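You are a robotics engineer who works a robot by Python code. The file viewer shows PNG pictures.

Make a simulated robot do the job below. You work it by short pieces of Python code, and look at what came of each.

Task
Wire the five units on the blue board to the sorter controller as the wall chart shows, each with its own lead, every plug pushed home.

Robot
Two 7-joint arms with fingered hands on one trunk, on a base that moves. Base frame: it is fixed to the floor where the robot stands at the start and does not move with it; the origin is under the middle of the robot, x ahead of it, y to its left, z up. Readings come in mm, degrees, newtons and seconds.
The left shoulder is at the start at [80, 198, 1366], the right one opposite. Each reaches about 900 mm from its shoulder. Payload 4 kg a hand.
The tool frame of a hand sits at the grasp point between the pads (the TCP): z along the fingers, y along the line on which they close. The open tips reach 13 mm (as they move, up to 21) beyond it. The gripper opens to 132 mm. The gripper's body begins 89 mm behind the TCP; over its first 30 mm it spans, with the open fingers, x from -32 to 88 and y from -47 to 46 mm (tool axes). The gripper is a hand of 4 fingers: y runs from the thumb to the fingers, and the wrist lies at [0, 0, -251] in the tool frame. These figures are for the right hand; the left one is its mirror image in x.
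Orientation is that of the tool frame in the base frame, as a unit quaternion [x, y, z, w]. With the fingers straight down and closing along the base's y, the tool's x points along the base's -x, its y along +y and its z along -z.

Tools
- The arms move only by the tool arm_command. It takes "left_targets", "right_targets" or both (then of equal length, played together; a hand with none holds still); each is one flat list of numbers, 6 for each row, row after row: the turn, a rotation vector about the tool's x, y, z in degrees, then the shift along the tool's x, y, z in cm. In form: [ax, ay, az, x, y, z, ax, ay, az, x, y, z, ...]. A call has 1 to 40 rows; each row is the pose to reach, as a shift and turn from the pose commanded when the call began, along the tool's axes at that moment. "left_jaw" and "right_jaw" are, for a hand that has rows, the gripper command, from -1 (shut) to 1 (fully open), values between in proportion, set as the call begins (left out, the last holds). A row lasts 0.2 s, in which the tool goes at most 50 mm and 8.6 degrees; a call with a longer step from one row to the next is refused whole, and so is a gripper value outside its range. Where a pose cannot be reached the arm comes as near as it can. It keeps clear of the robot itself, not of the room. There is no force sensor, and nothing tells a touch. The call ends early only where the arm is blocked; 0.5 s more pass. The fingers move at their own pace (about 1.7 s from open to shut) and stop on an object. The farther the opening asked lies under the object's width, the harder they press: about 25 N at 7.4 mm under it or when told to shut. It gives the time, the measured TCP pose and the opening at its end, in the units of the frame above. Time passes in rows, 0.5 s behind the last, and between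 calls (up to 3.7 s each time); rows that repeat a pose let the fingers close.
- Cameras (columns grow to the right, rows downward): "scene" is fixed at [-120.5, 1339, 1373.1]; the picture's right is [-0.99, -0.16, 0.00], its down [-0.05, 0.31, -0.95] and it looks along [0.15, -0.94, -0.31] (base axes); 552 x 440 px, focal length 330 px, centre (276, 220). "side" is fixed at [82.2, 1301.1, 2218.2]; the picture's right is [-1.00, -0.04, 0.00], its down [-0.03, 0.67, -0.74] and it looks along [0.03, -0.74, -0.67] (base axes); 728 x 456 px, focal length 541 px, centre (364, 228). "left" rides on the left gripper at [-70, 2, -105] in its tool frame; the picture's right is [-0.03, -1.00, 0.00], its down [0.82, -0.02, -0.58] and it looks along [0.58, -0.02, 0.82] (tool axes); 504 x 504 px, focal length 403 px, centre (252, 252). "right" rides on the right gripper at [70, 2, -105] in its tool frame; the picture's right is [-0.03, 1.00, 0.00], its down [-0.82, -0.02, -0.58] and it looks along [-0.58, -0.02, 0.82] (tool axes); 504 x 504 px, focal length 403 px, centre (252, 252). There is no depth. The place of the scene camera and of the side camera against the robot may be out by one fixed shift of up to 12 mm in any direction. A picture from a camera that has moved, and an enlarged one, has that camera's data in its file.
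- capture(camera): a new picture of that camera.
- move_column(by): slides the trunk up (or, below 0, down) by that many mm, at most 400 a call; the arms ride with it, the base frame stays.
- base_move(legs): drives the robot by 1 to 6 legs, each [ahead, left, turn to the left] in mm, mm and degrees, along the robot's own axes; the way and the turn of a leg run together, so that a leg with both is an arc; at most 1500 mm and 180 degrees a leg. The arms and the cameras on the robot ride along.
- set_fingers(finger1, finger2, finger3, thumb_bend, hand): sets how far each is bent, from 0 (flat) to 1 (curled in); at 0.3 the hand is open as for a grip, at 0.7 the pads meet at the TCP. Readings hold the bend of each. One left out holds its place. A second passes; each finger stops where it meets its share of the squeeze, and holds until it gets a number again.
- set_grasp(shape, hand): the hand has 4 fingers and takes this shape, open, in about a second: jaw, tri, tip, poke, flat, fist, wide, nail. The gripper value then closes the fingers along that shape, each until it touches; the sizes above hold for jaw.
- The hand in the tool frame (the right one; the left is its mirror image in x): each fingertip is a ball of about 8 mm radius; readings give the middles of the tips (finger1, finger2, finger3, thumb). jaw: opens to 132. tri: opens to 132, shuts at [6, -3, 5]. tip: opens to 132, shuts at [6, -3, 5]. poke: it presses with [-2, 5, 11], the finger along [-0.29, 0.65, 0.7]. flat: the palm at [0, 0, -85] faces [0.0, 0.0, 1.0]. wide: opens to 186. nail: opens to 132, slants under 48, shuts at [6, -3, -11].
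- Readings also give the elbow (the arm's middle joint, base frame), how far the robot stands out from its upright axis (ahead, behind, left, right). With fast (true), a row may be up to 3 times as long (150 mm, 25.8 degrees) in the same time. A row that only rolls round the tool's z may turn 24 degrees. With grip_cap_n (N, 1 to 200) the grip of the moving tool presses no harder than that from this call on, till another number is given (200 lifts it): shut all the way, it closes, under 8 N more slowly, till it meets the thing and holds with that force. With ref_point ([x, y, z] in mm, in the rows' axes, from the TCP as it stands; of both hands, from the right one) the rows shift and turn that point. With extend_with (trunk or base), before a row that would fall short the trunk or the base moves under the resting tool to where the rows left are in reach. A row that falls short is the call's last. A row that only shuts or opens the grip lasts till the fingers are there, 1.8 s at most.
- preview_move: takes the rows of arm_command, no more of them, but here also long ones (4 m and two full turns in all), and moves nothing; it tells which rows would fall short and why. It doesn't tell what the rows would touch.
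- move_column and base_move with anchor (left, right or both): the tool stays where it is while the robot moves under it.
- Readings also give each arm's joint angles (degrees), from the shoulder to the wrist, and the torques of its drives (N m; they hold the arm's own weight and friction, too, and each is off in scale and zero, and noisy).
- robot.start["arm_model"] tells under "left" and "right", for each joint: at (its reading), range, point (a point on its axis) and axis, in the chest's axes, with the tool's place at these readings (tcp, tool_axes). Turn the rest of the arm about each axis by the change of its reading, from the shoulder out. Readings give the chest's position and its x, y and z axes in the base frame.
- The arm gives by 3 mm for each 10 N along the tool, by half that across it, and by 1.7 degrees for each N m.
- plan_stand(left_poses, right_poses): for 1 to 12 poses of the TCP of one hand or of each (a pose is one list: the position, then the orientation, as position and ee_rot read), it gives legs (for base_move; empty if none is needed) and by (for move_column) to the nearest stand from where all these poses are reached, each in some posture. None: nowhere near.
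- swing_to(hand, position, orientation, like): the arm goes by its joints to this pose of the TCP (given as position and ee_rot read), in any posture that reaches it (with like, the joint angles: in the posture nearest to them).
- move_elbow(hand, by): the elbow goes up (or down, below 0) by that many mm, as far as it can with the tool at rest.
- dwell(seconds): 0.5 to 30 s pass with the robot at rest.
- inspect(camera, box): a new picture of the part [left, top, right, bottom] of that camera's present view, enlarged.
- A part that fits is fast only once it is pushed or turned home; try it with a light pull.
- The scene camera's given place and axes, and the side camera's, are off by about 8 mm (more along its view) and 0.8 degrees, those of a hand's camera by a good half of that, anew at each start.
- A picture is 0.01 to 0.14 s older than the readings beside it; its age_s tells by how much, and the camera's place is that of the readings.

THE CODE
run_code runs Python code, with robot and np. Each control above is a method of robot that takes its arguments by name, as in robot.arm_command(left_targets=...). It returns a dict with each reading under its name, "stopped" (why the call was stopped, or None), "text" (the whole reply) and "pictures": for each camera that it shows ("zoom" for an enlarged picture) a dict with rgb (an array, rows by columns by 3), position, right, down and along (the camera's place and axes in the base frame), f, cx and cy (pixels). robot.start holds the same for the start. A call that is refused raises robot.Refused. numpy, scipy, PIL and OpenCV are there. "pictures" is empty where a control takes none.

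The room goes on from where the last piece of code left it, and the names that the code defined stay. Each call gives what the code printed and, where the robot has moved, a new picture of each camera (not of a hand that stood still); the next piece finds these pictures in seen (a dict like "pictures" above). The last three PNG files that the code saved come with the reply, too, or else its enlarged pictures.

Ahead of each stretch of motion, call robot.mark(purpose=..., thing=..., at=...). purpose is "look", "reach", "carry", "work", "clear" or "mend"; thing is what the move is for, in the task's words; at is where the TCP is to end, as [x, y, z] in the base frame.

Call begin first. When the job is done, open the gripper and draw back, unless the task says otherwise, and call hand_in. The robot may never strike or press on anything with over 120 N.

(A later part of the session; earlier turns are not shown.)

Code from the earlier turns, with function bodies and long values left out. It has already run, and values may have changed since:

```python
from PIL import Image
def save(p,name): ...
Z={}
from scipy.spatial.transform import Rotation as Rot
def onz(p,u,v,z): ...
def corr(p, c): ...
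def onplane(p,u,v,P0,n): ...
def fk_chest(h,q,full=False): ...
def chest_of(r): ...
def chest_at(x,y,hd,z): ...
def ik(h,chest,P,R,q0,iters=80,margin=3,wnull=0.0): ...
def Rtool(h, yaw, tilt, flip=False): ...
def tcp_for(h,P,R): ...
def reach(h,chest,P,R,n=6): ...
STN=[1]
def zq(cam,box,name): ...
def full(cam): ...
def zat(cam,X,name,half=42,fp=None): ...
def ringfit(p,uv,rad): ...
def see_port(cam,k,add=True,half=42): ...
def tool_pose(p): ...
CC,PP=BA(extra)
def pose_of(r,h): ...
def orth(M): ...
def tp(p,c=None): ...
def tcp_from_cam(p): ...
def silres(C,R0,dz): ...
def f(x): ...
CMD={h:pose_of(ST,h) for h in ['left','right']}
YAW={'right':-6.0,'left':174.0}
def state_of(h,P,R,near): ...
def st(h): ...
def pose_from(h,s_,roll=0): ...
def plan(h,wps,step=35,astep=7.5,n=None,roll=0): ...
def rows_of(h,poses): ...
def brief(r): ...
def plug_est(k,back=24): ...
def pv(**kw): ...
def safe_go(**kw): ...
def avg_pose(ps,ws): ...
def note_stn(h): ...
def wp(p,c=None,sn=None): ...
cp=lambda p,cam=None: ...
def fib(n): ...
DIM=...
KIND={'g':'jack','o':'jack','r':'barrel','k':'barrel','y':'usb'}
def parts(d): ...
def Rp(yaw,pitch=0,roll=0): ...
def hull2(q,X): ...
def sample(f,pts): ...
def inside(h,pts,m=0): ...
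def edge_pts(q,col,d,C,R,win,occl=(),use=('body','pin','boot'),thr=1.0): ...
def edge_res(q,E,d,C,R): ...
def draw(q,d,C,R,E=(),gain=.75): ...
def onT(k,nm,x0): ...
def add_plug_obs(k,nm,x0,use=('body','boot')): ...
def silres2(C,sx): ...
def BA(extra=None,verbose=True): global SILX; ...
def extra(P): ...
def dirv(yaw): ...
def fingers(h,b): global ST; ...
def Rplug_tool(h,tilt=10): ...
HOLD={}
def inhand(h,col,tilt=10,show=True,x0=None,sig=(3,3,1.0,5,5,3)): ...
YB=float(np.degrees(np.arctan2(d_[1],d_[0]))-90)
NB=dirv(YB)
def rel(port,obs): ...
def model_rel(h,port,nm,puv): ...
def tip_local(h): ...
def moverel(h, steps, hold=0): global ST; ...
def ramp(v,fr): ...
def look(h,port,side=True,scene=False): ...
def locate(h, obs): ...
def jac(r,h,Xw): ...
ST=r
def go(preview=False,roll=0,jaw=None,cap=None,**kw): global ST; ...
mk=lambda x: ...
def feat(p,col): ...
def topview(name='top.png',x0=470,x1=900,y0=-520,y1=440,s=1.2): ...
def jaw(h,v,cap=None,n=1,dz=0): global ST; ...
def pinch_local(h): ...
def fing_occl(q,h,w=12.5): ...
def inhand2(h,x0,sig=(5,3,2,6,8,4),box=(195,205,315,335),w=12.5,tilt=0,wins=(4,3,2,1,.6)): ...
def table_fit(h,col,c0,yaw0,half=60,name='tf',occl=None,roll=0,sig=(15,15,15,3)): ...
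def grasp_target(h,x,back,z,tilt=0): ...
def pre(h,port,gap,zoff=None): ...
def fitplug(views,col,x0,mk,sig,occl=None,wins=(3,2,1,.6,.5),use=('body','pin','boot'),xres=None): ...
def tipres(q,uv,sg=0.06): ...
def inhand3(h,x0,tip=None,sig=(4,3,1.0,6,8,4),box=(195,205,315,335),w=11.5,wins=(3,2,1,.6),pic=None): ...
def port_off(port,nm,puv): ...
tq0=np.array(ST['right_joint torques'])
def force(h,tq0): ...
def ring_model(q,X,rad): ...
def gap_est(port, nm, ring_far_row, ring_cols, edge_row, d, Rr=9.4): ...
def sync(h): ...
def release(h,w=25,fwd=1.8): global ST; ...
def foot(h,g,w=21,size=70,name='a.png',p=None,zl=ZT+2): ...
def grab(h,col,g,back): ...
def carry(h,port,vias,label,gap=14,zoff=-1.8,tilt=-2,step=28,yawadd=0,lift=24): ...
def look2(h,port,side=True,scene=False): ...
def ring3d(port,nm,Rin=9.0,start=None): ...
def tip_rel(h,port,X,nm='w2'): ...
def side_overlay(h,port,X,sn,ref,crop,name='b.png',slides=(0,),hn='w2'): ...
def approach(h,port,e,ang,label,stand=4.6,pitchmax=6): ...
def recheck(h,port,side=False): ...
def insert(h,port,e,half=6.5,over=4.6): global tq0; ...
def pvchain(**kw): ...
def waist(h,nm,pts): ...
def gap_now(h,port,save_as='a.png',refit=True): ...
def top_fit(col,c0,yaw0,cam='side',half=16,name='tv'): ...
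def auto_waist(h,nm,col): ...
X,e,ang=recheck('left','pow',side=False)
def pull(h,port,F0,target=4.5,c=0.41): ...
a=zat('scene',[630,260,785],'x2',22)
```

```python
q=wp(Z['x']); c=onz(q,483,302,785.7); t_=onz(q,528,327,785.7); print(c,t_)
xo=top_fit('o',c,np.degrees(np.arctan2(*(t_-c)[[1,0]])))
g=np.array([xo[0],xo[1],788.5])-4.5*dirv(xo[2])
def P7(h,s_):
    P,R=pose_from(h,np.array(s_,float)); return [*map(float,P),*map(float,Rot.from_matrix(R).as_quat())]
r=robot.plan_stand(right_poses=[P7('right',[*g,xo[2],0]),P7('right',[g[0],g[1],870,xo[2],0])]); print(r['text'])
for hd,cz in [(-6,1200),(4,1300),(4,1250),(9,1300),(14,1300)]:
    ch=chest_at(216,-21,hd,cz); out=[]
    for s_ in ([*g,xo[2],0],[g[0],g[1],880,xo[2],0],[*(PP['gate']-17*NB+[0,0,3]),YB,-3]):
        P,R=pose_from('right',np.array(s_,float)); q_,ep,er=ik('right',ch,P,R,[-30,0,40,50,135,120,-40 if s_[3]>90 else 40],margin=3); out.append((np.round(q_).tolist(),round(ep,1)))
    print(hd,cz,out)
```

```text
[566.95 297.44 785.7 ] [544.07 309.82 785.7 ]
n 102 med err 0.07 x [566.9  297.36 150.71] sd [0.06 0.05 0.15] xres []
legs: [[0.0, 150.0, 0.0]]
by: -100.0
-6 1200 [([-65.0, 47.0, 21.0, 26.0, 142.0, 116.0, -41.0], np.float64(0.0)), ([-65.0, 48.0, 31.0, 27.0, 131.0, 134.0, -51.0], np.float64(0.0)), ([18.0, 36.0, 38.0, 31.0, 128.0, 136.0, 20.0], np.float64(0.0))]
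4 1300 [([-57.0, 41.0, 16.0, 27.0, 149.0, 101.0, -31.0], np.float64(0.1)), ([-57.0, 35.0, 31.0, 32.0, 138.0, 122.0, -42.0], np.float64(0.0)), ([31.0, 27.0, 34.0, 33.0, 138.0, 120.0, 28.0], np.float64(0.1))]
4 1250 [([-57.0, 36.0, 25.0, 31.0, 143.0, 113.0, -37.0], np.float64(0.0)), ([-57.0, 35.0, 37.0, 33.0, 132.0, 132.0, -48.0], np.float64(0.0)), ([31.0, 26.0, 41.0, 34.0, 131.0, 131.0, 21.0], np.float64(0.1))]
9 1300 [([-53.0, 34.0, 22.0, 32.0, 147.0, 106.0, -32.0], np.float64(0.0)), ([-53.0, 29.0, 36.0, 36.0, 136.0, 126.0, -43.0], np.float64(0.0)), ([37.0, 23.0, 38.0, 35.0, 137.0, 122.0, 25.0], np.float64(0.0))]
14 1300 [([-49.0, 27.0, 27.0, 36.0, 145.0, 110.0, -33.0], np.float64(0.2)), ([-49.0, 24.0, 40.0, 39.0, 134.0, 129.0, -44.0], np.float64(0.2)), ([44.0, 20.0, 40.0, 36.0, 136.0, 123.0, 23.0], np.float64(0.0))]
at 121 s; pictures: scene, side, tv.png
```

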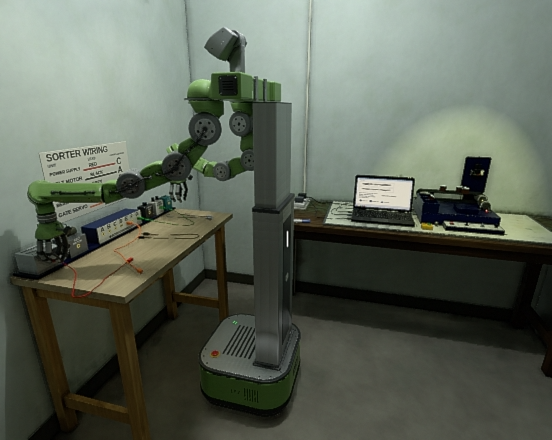

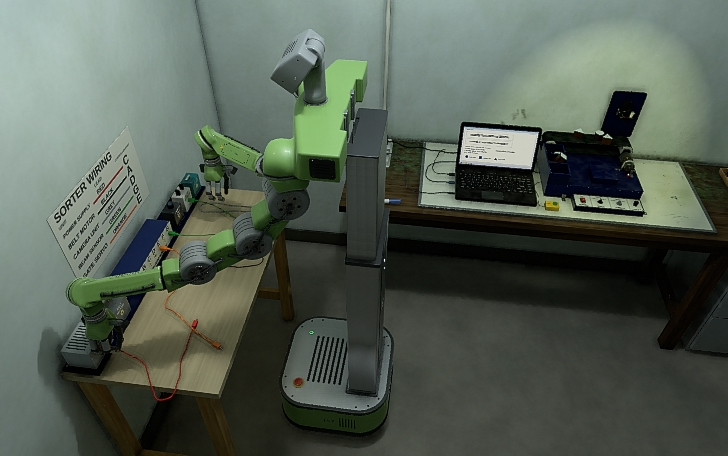

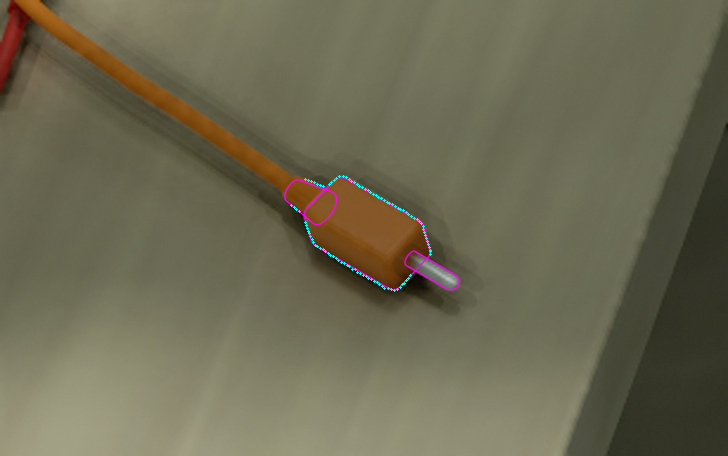

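```python
robot.mark(purpose='clear',thing='red lead plug in the power supply',at=[685,470,905])
r=release('left',fwd=1.4)
s0=st('left'); W=[[s0[0]-10,s0[1]+1,s0[2]+30,s0[3],0],[800,390,895,365,0],[700,475,900,380,0]]
if r['left_gripper_width']>20:
    r=safe_go(left=dict(wps=W,step=32))
if r:
    def base(legs):
        global ST
        c0,R0=chest_of(ST); r=robot.base_move(legs=legs); ST=r; STN[0]+=1
        for h in ['left','right']:
            CMD[h]=pose_of(r,h); YAW[h]+=sum(l[2] for l in legs); sync(h)
        print(r['clock'],r['stopped'],r['robot x, y, heading'],r['chest position'],st('left'),st('right')); return r
    robot.mark(purpose='reach',thing='orange lead, second plug',at=[round(v) for v in pose_from('right',np.array([*g,xo[2],0]))[0]])
    r=base([[0,0,15]])
    WR=[[680,40,885,85,0],[g[0]+15,g[1]-25,845,xo[2]-10,0],[g[0],g[1],822,xo[2],0]]
    pv(right=WR); pvchain(right=WR+[[*g,xo[2],0],[g[0],g[1]-20,880,140,0]])
```

```text
t 121.8 w 26.1 [[-18.5, 21.3, 5.8], [17.8, 21.5, 4.9], [18.0, -20.9, 5.2], [-19.6, -20.3, 5.1]] tq [1.5, 18.26, 12.54, 6.2, -0.04, -0.07, 0.13]
10 rows t 124.2 stopped None
left meas [699.75 473.35 901.89 380.04   0.3 ] cmd [700. 475. 900. 380.   0.] q [45.6, 4.7, 53.1, 54.1, 122.3, 145.6, 12.3] tq [1.26, 13.01, 12.47, 6.01, -0.12, -0.04, 0.07] 
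  w 26.1 jaw [[-17.6, 21.4, 4.6], [17.8, 21.5, 4.9], [18.0, -20.9, 5.2], [-19.6, -20.3, 5.1]]
125.6 None [216.9, -18.9, 8.7] [217.8, -20.1, 1307.1] [557.42 580.93 901.11 394.69   0.04] [ 758.4  -186.6   895.2     8.6     0.01]
22 rows | OK
['every row is in reach']
at 126 s; pictures: scene, right, left, side
```

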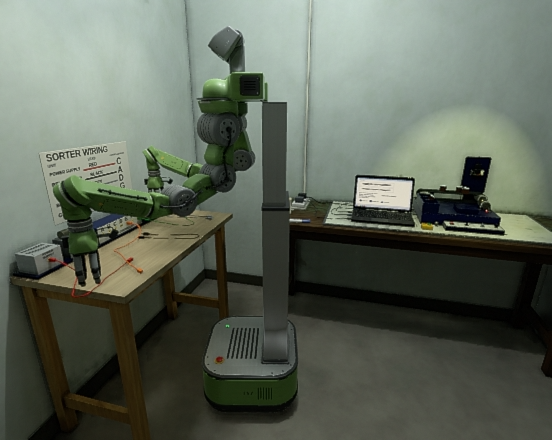

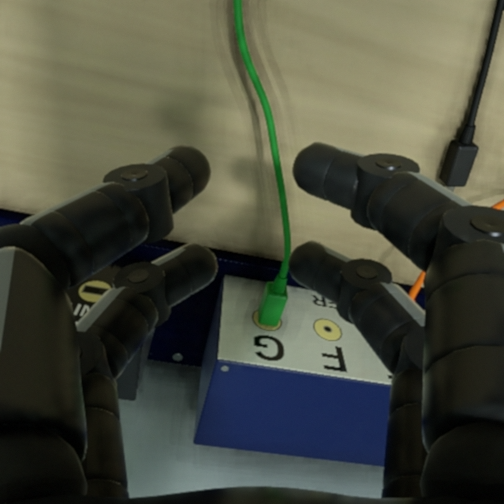

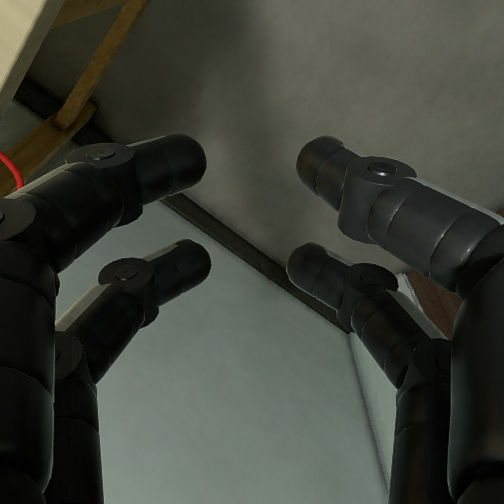

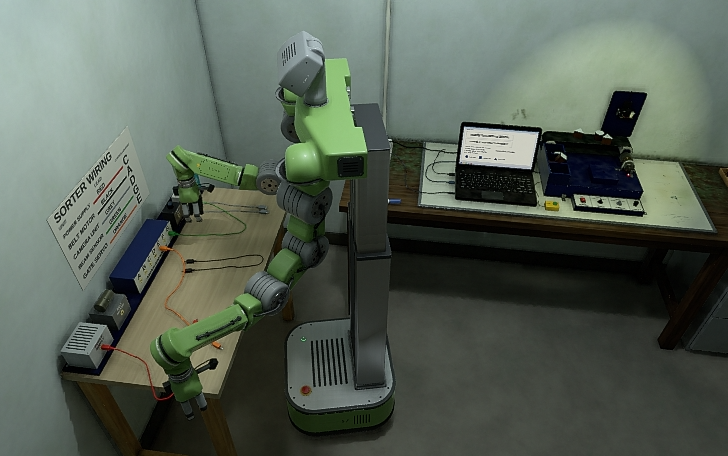

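```python
r=safe_go(right=dict(wps=WR,step=34),jaw={'right':-1+2*28/186})
note_stn('right'); x=table_fit('right','o',xo[:2],xo[2])
```

```text
22 rows t 130.4 stopped None
right meas [568.99 295.45 822.05 150.82  -0.17] cmd [570.82 295.16 822.   150.71   0.  ] q [-53.4, 29.3, 35.6, 23.6, 145.6, 107.5, -33.0] tq [0.14, 18.11, 13.51, 4.76, -0.04, -0.09, 0.05] 
  w 27.2 wide [[17.9, 22.2, 4.2], [-18.2, 21.4, 6.1], [-17.7, -21.9, 5.7], [18.1, -21.5, 4.5]]
n 104 med err 0.1 x [566.24 297.54 149.44   2.43] sd [0.1  0.07 0.18 0.71] xres []
at 130 s; pictures: scene, right, side, tf.png
```

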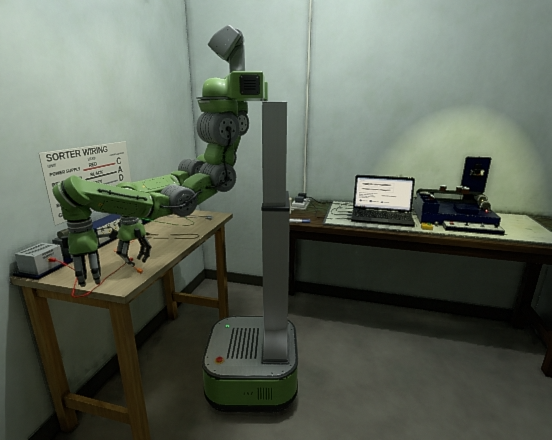

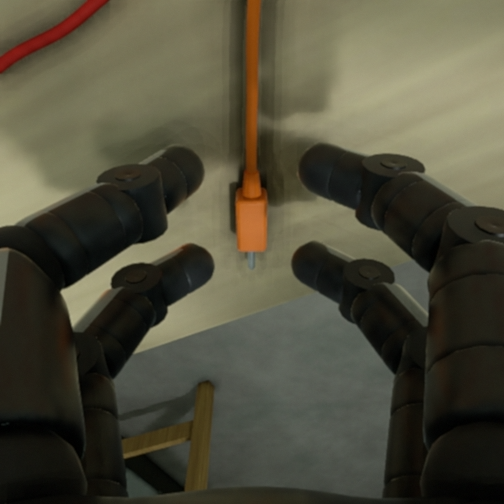

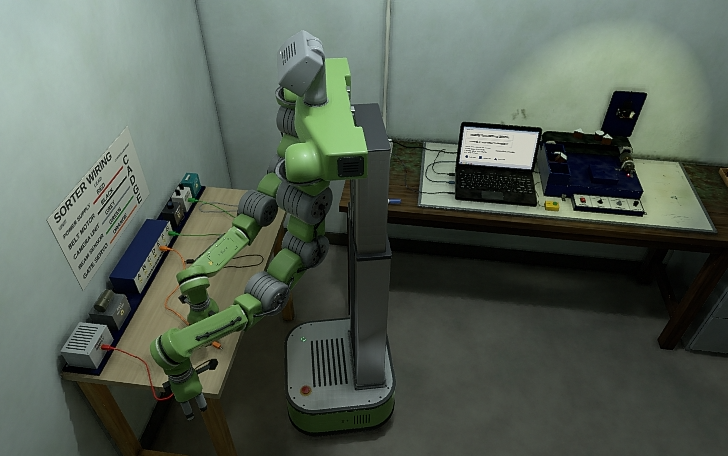

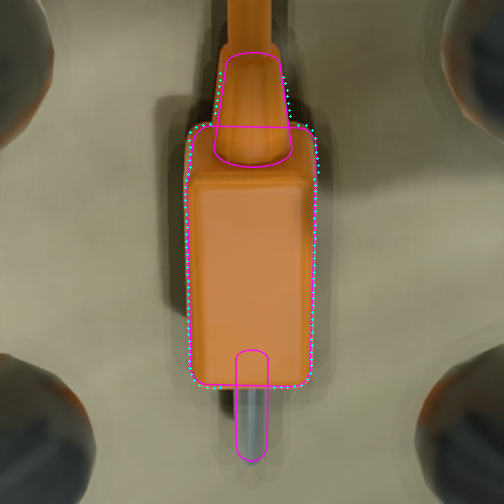

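```python
g=grasp_target('right',x,5,788.5)
x=grab('right','o',g,5)
tg=pre('right','gate',14,-3.2); s0=st('right')
for V in ([[610,215,900,125,0],[680,0,990,70,0],[720,-250,970,20,0],[760,-430,875,-3,0]],):
    pv(right=dict(wps=[[s0[0],s0[1],s0[2]+24,s0[3],0]]+V+[[*tg,YB,-1]],step=32))
```

```text
target [572.79 294.24 788.5 ] cmd-meas [ 2.25 -0.76  0.  ]
6 rows t 132.1 stopped None
right meas [571.29 294.98 789.58 149.4    0.25] cmd [572.79 294.24 788.5  149.44   0.  ] q [-53.0, 32.0, 28.5, 23.5, 149.0, 100.9, -28.8] tq [0.41, 16.45, 12.29, 4.38, -0.08, -0.08, 0.04] 
  w 27.3 wide [[17.9, 22.2, 4.2], [-17.6, 22.4, 4.8], [-17.7, -21.9, 5.7], [18.1, -21.5, 4.5]]
t 132.8 [571.5  295.48 789.54 149.4    0.14] w 12.9 [0.66, 0.66, 0.66, 0.66] [[17.7, 15.4, 5.3], [-17.7, 15.3, 5.1], [-18.3, -14.8, 4.8], [17.8, -14.2, 4.7]] tq [0.66, 15.22, 12.24, 4.38, -0.1, 0.09, 0.08]
n 71 med err 0.08 x [ 3.67  0.38 -1.6   0.57  5.12  0.69] sd [0.45 0.06 0.57 0.27 2.17 0.87] xres []
31 rows | right hand would fall short: row 14, 15, 16, 17, 18, 19 (row 14: joint 3, 6 at its end (1 is at the shoulder); short by 10.0 mm and 2.0 degrees; another posture of the arm reaches the last pose; with extend_with the robot looks for a place from which the rows are in reach)
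at 133 s; pictures: scene, right, side, ih.png
```

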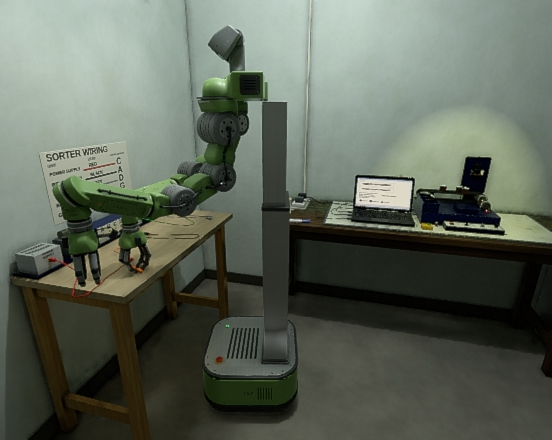

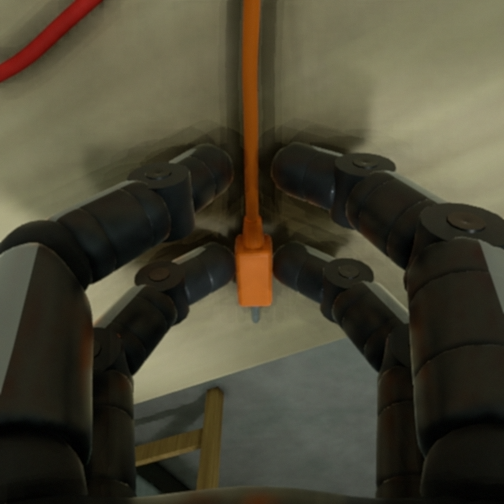

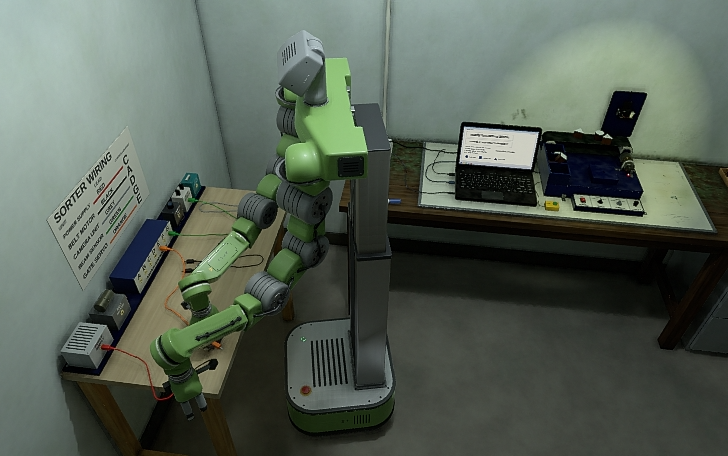

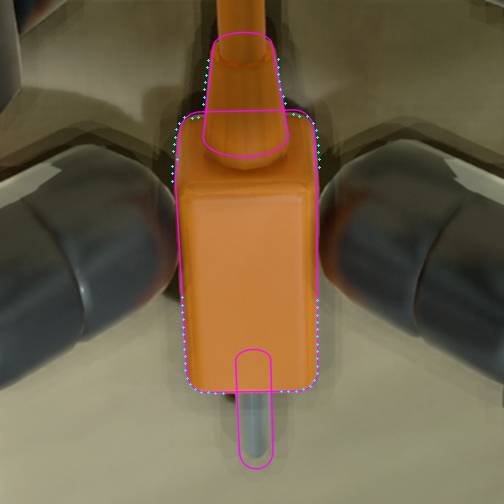

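```python
r=jaw('right',-1,n=3,dz=0.9)
note_stn('right'); x=inhand3('right',[4.5,.3,-3.2,0.5,1,0],sig=(4,3,.3,6,2,4),w=12)
s0=st('right')
for V in ([[610,215,890,125,0],[690,0,955,70,0],[730,-250,945,20,0],[760,-430,875,-3,0]],):
    pv(right=dict(wps=[[s0[0],s0[1],s0[2]+24,s0[3],0]]+V+[[*tg,YB,-1]],step=32))
```

```text
t 133.9 [572.38 295.87 789.17 149.4    0.22] w 0.0 [0.71, 0.68, 0.69, 0.7] [[17.7, 6.0, 4.6], [-17.9, 12.3, 3.9], [-18.0, -9.8, 3.7], [17.2, -3.2, 4.1]] tq [0.74, 17.43, 13.34, 4.97, -0.03, -0.1, 0.07]
n 65 med err 0.09 x [ 6.13  0.6  -2.8  -2.87  5.61 -3.61] sd [0.29 0.05 0.29 0.21 1.69 0.71] xres []
30 rows | OK
at 135 s; pictures: scene, right, side, ih.png
```

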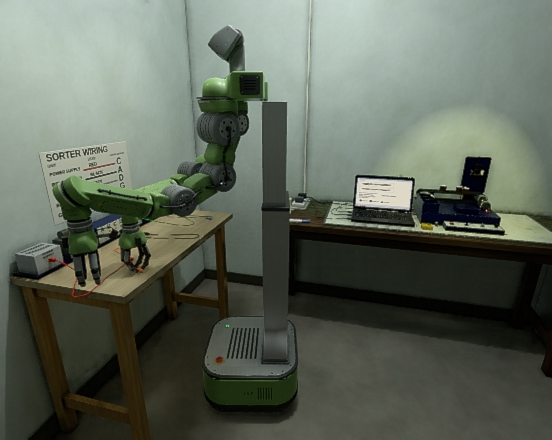

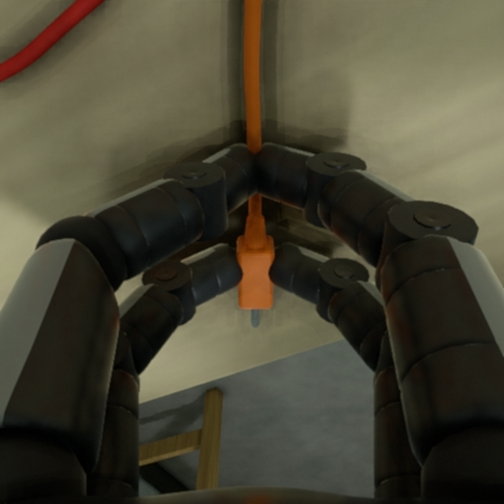

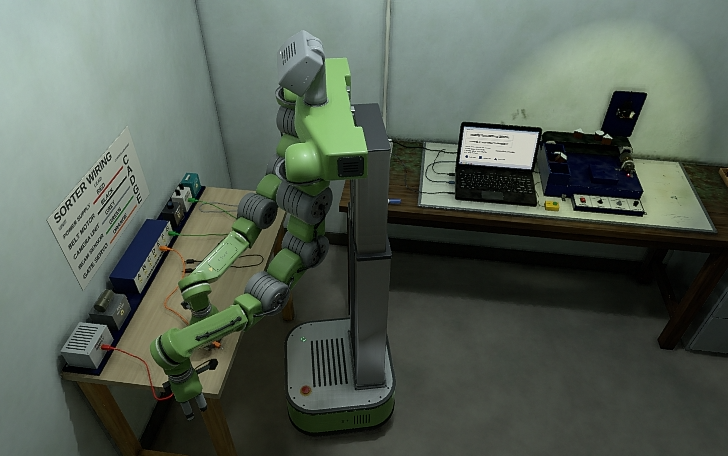

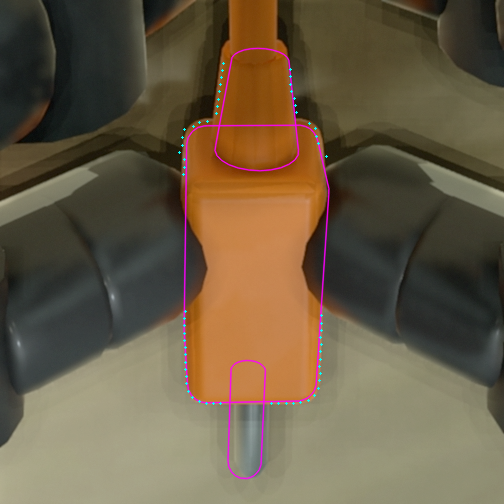

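```python
HOLD['right']['x'][[0,2,3]]=[5,-2,-1.5]
r=carry('right','gate',[[610,215,890,125,0],[690,0,955,70,0],[730,-250,945,20,0],[755,-430,875,-3,0]],'orange lead plug to the gate servo',zoff=-2.0,tilt=-2,step=30)
if r: look2('right','gate',side=True,scene=False); topview('c.png')
```

```text
32 rows t 142.8 stopped None
right meas [ 774.23 -454.91  831.29   -4.81   -1.94] cmd [ 775.22 -455.53  831.33   -4.74   -2.  ] q [38.5, 14.0, 40.2, 44.6, 135.3, 124.9, 21.1] tq [1.7, 15.15, 13.31, 4.74, -0.17, -0.1, 0.03] 
  w 0.0 wide [[17.7, 6.0, 4.6], [-17.9, 12.3, 3.9], [-18.0, -9.8, 3.7], [17.2, -3.2, 4.1]]
at 143 s; pictures: scene, right, side, a.png, b.png, c.png
```

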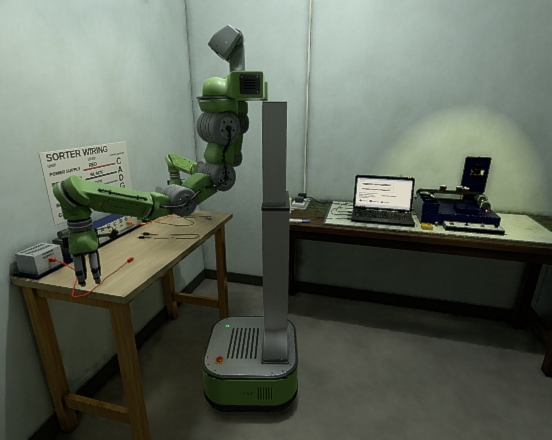

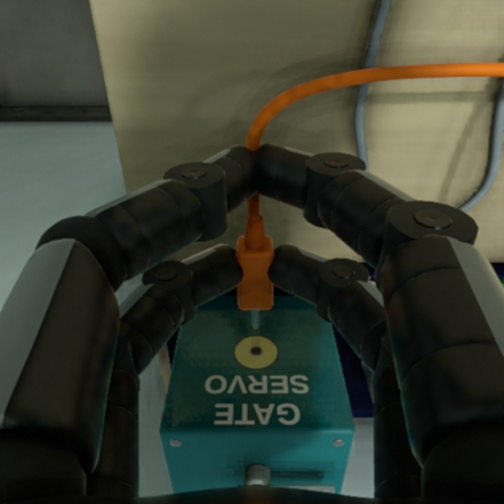

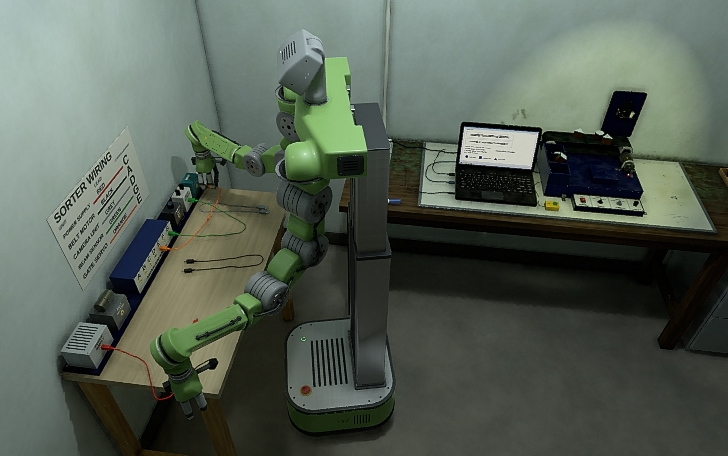

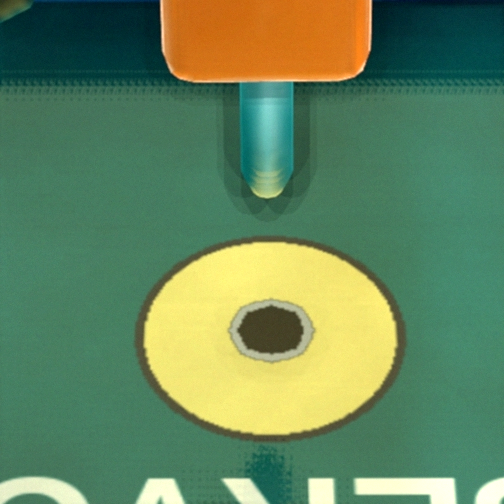

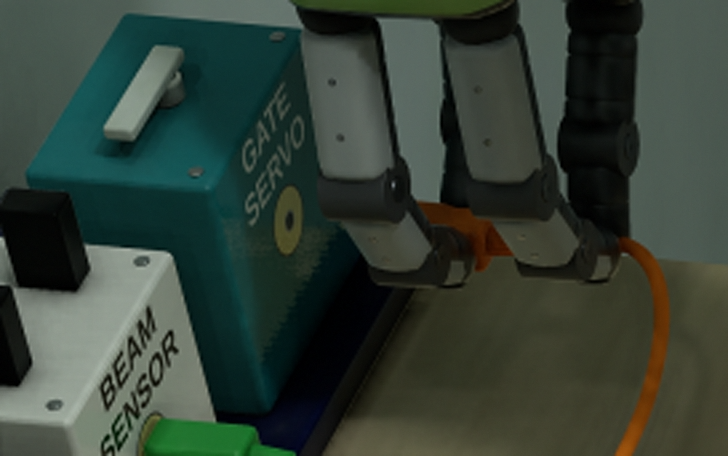

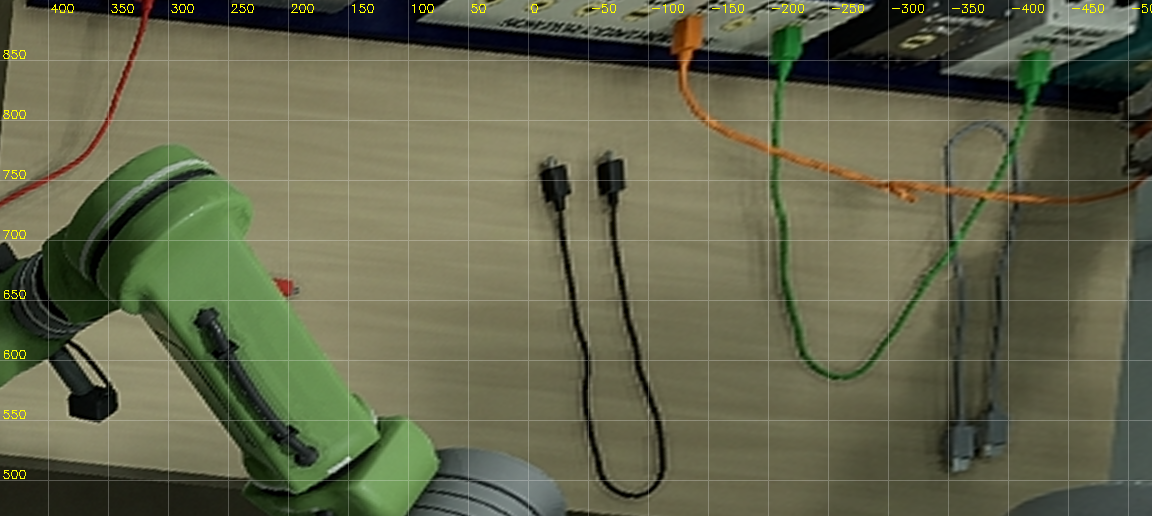

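```python
x=inhand3('right',HOLD['right']['x'],tip=('w2',(267,198)),sig=(4,3,1.5,6,8,4))
auto_waist('right',f'IH{STN[0]}','o')
X=ring3d('gate','w2',start=(271,334)); e,ang=tip_rel('right','gate',X)
side_overlay('right','gate',X,'d5',('gate',(288.5,220.5)),(330,170,570,290))
a=zat('side',[720,-270,815],'x',14); save(a,'c.png')
```

```text
n 62 med err 0.07 x [ 2.82  0.66  1.5  -0.71  3.53 -1.55] sd [0.41 0.04 0.51 0.11 0.46 0.7 ] xres [ 0.02 -0.38]
waist px [[205.0, 264.6], [302.0, 258.9]]
waist [[-18.    -3.66   1.  ]
 [-18.     5.19   1.59]]
ring n 120 err 0.03 centre px [270.31 334.34] vs map (N,L,U) [0.15 1.03 0.49]
tip rel (N,L,U) [-18.71  -0.25   2.99] yaw,pitch,roll [ 0.17  1.61 -1.75]
at 143 s; pictures: ih.png, b.png, c.png
```

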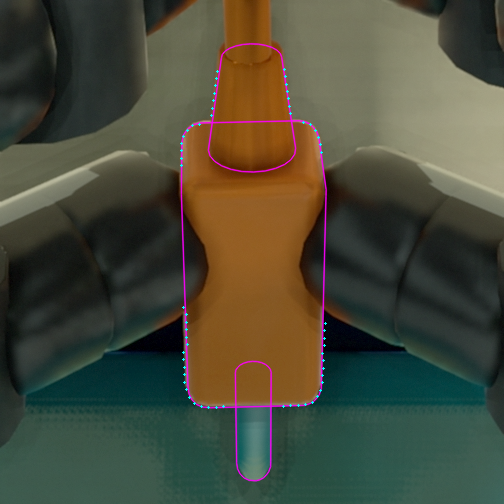

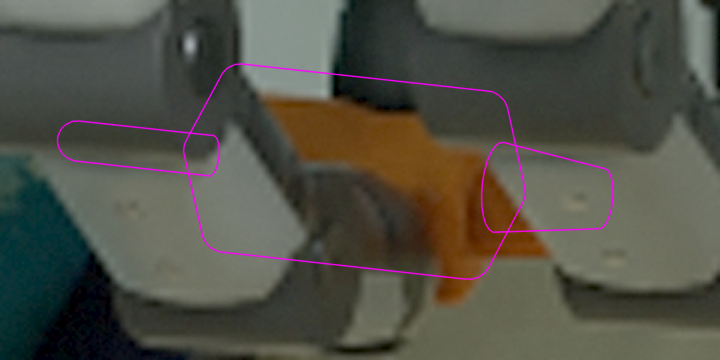

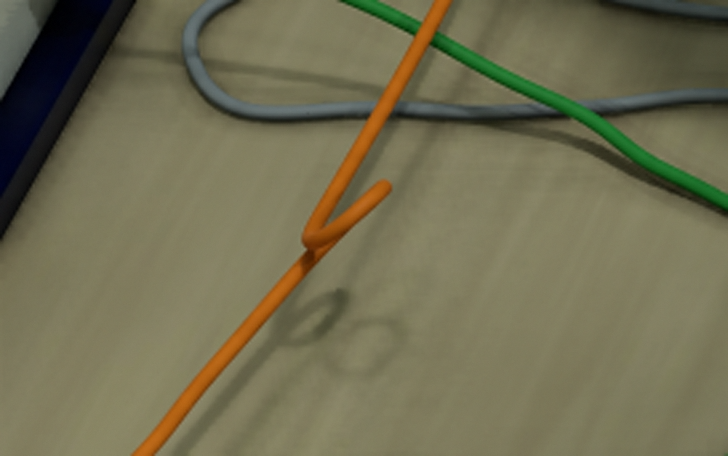

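```python
x0=HOLD['right']['x'].copy(); x0[0]+=2.8; x0[2]=-1.9
x=inhand3('right',x0,tip=('w2',(267,198)),sig=(4,3,.05,6,8,4))
e,ang=tip_rel('right','gate',X)
r=approach('right','gate',e,ang,'orange lead plug into the gate servo')
X,e,ang=recheck('right','gate',side=True)
side_overlay('right','gate',X,'d5',('gate',(288.5,220.5)),(290,170,530,290))
```

```text
n 61 med err 0.12 x [ 5.28  0.65 -1.89 -0.68  6.27 -5.93] sd [0.13 0.04 0.05 0.12 0.37 0.75] xres [ 0.32 -0.09]
tip rel (N,L,U) [-16.42  -0.23   0.69] yaw,pitch,roll [ 0.21  4.35 -6.11]
t 143.8 stopped None meas-cmd (N,L,U) [ 0.38  1.02 -0.11] tips [[-17.9, 12.3, 3.9], [-18.0, -9.8, 3.7]] tq [0.82, 16.35, 13.08, 4.74, -0.27, 0.12, 0.1]
ring n 112 err 0.024 centre px [264.49 266.4 ] vs map (N,L,U) [ 0.47  1.64 -0.86]
tip rel (N,L,U) [-3.48 -0.24  1.26] yaw,pitch,roll [ 0.14 -0.17 -6.02]
at 144 s; pictures: scene, right, side, ih.png, a.png, b.png
```

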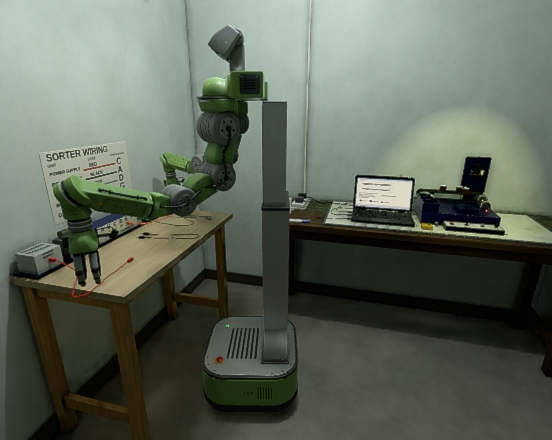

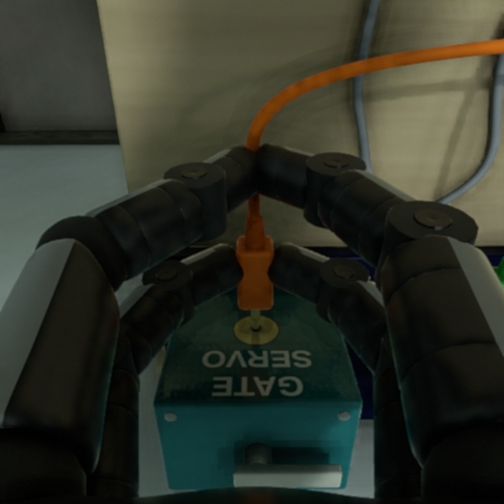

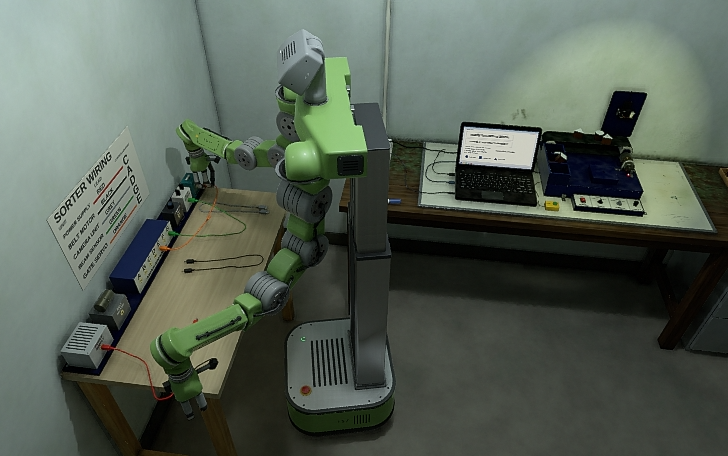

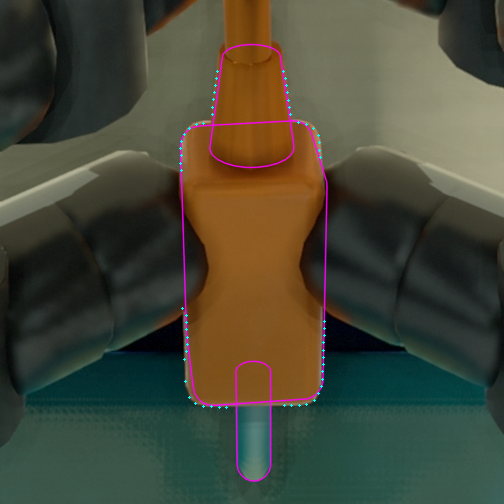

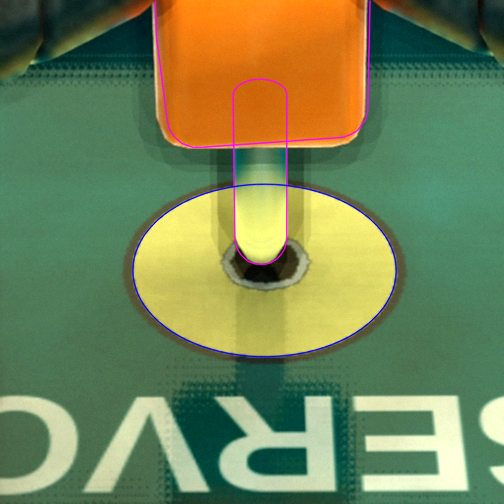

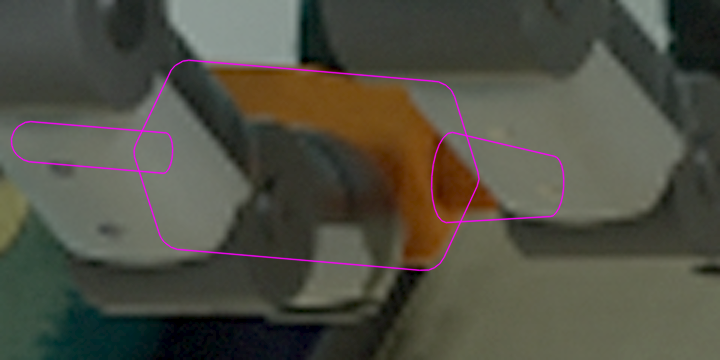

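```python
def inhand4(h,x0,tip=None,sig=(4,3,.05,6,8,4),box=(195,205,315,335),w=11.5,wins=(3,2,1,.6),pic=None):
    a=Z[pic] if pic else zq(h,list(box),f'IH{STN[0]}'); q=tp(a); col=HOLD[h]['col']; d0=DIM[KIND[col]]; R0=Rplug_tool(h,0); P0=pinch_local(h)
    def mk(x):
        d=dict(d0); k=x[6]; d.update(L=d0['L']+2*k,W=d0['W']+2*k,H=d0['H']+2*k,pl=d0['pl']-k*.5,b0=d0['b0']+k,b1=d0['b1']+k)
        return d,P0+R0@x[:3],R0@Rp(x[3],x[4],x[5])
    xr=tipres(tp(Z[tip[0]]),tip[1]) if tip else None
    x,ims=fitplug([q],col,np.r_[x0[:6],0.1],mk,np.r_[sig,.2],occl=[fing_occl(q,h,w)],wins=wins,use=('body','boot'),xres=xr)
    Image.fromarray(ims[0]).save('ih.png'); d,C,Rr=mk(x); HOLD[h].update(x=x[:6],C=C,R=Rr,d=d); return x
x0=HOLD['right']['x'].copy(); x0[5]=-1.5
x=inhand4('right',x0,tip=('w2',(261,264.5)))
e,ang=tip_rel('right','gate',X)
side_overlay('right','gate',X,'d5',('gate',(288.5,220.5)),(290,170,530,290))
```

```text
n 66 med err 0.07 x [ 5.49  0.6  -1.89 -0.61  5.38 -0.08  0.24] sd [0.11 0.04 0.05 0.11 0.33 0.66 0.03] xres [-0.14 -0.28]
tip rel (N,L,U) [-3.15 -0.25  0.85] yaw,pitch,roll [ 0.21 -1.06 -0.16]
at 144 s; pictures: ih.png, b.png
```

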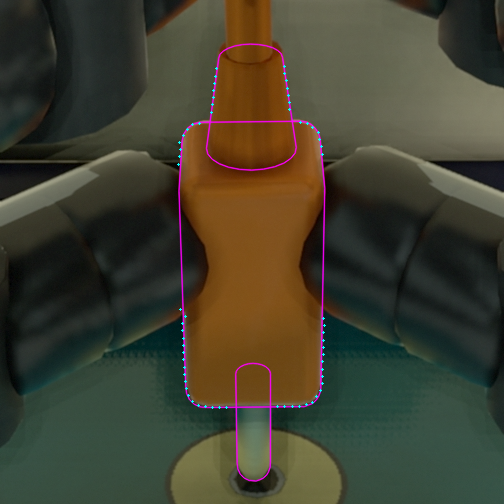

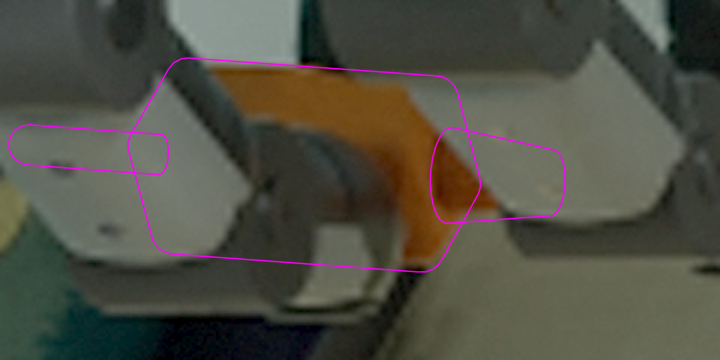

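```python
def insert(h,port,e,half=6.5,over=4.6,fmax=9.5):
    global tq0
    tq0=np.array(ST[h+'_joint torques']); d=HOLD[h]['d']; free=-e[0]-d.get('pr',0)
    n1=free+half; f0=min(1.2,max(free-1.2,0)); k=int(np.ceil((n1-f0)/2.6))
    r=moverel(h,[(f0,-e[1],-e[2])]+[(f0+(n1-f0)*(i+1)/k,-e[1],-e[2]) for i in range(k)])
    F=force(h,tq0); gp=gap_now(h,port)
    if F[0]>fmax or gp>d['pl']-2.4: print('HALT'); return gp
    n2=gp+over-max(F[0]-3,0)*.38; k=int(np.ceil(n2/2.4))
    r=moverel(h,[(n2*(i+1)/k,0,0) for i in range(k)]); F=force(h,tq0); globals()['FL']=F; return gap_now(h,port)
gp=insert('right','gate',e)
```

```text
t 144.9 stopped None meas-cmd (N,L,U) [-1.72  1.04  1.34] tips [[-17.9, 12.3, 3.9], [-18.0, -9.8, 3.7]] tq [-1.19, 18.35, 14.21, 5.77, 0.43, -0.37, 0.08]
force by hand (N,L,U) [ 6.35  0.43 -1.6 ]
n 66 med err 0.04 x [ 4.9   0.49 -1.89 -1.03  5.21 -0.63] sd [0.11 0.05 0.05 0.2  0.65 0.8 ] xres []
ring n 93 err 0.023 centre px [273.05 297.53] vs map (N,L,U) [0.52 1.26 0.2 ]
GAP 9.37
tip rel (N,L,U) [1.81 0.08 0.26] yaw,pitch,roll [-0.2  -1.23 -0.76]
t 146.4 stopped None meas-cmd (N,L,U) [-4.58  1.52 -0.95] tips [[-17.9, 12.3, 3.9], [-18.0, -9.8, 3.7]] tq [-3.35, 22.55, 16.66, 6.78, 0.91, -1.16, 0.05]
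force by hand (N,L,U) [13.11 -0.02 -2.34]
n 66 med err 0.1 x [ 4.66  0.57 -1.88 -0.48  5.73 -0.9 ] sd [0.1  0.05 0.05 0.25 0.66 0.72] xres []
ring n 64 err 0.024 centre px [281.68 290.31] vs map (N,L,U) [ 0.39  2.   -0.63]
GAP 0.48
tip rel (N,L,U) [11.46  0.19 -0.77] yaw,pitch,roll [ 0.34 -1.08 -0.88]
at 146 s; pictures: scene, right, side, a.png
```

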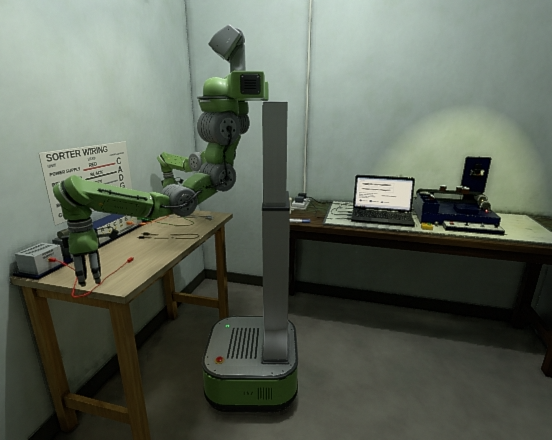

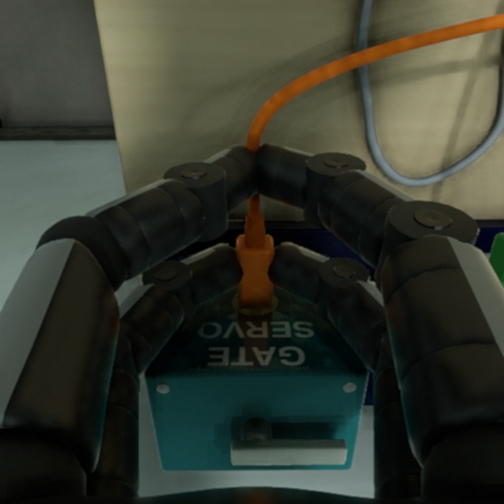

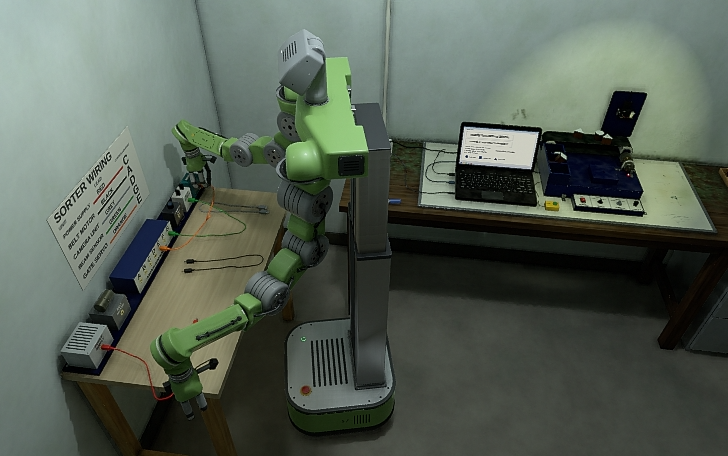

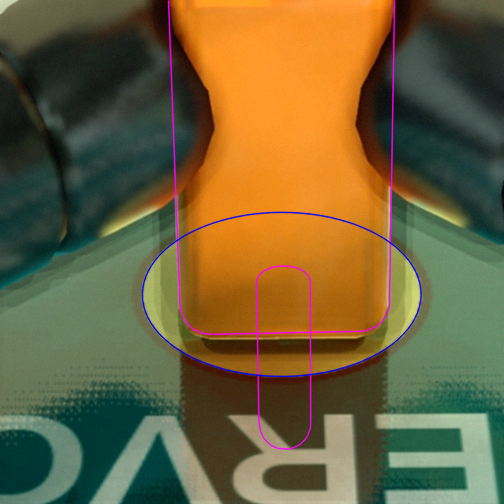

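```python
F,gp=pull('right','gate',13.1)
```

```text
t 147.5 stopped None meas-cmd (N,L,U) [ 1.74  1.13 -0.76] tips [[-17.9, 12.3, 3.9], [-17.6, -10.4, 3.7]] tq [0.83, 15.93, 13.34, 4.63, -0.15, 0.4, 0.05]
force by hand (N,L,U) [-1.11  0.92  1.05]
n 65 med err 0.11 x [ 5.17  0.33 -1.88 -0.75  6.18  0.22] sd [0.1  0.06 0.05 0.27 0.66 0.78] xres []
ring n 60 err 0.032 centre px [269.51 287.01] vs map (N,L,U) [ 0.47  1.15 -1.15]
GAP 0.3
tip rel (N,L,U) [11.11  0.24  0.33] yaw,pitch,roll [ 0.09 -0.26  0.18]
at 148 s; pictures: scene, side, a.png
```

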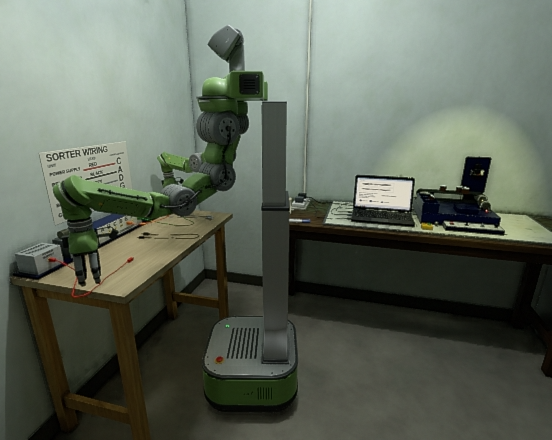

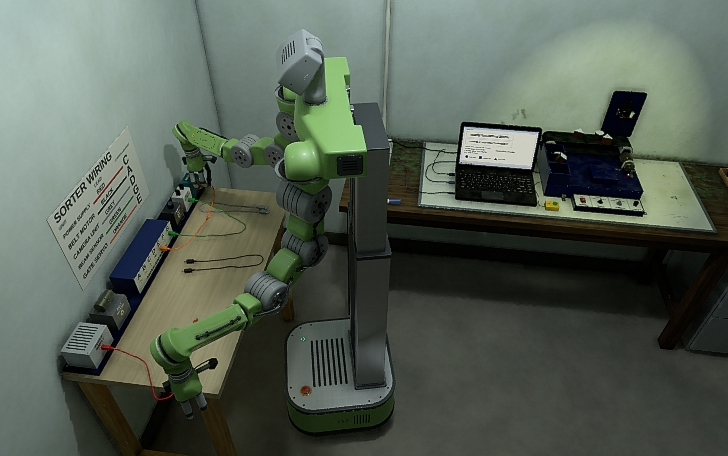

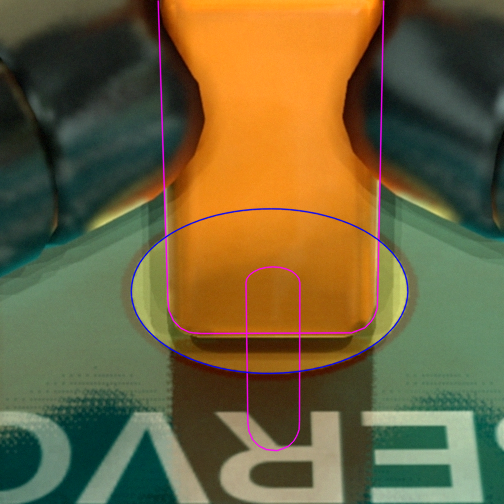

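```python
r=moverel('right',[(-1.1,0,0),(-1.3,0,0)]); F=force('right',tq0); gp=gap_now('right','gate')
full('side'); a=zat('side',[535,-372,785],'yy',18); save(a,'b.png'); full('scene'); a=zat('scene',[535,-372,785],'yy2',14); save(a,'c.png')
```

```text
t 148.2 stopped None meas-cmd (N,L,U) [ 2.69  1.   -0.07] tips [[-17.9, 12.3, 3.9], [-17.6, -10.4, 3.7]] tq [3.02, 14.95, 12.35, 4.63, -0.85, 0.81, 0.03]
force by hand (N,L,U) [-6.82  0.25  4.14]
n 65 med err 0.12 x [ 5.19  0.4  -1.88 -0.68  6.26  0.33] sd [0.11 0.06 0.05 0.27 0.67 0.79] xres []
ring n 60 err 0.022 centre px [270.96 285.89] vs map (N,L,U) [ 0.57  1.22 -0.92]
GAP 0.2
tip rel (N,L,U) [10.81  0.24  0.96] yaw,pitch,roll [0.16 0.04 0.31]
at 148 s; pictures: scene, side, a.png, b.png, c.png
```

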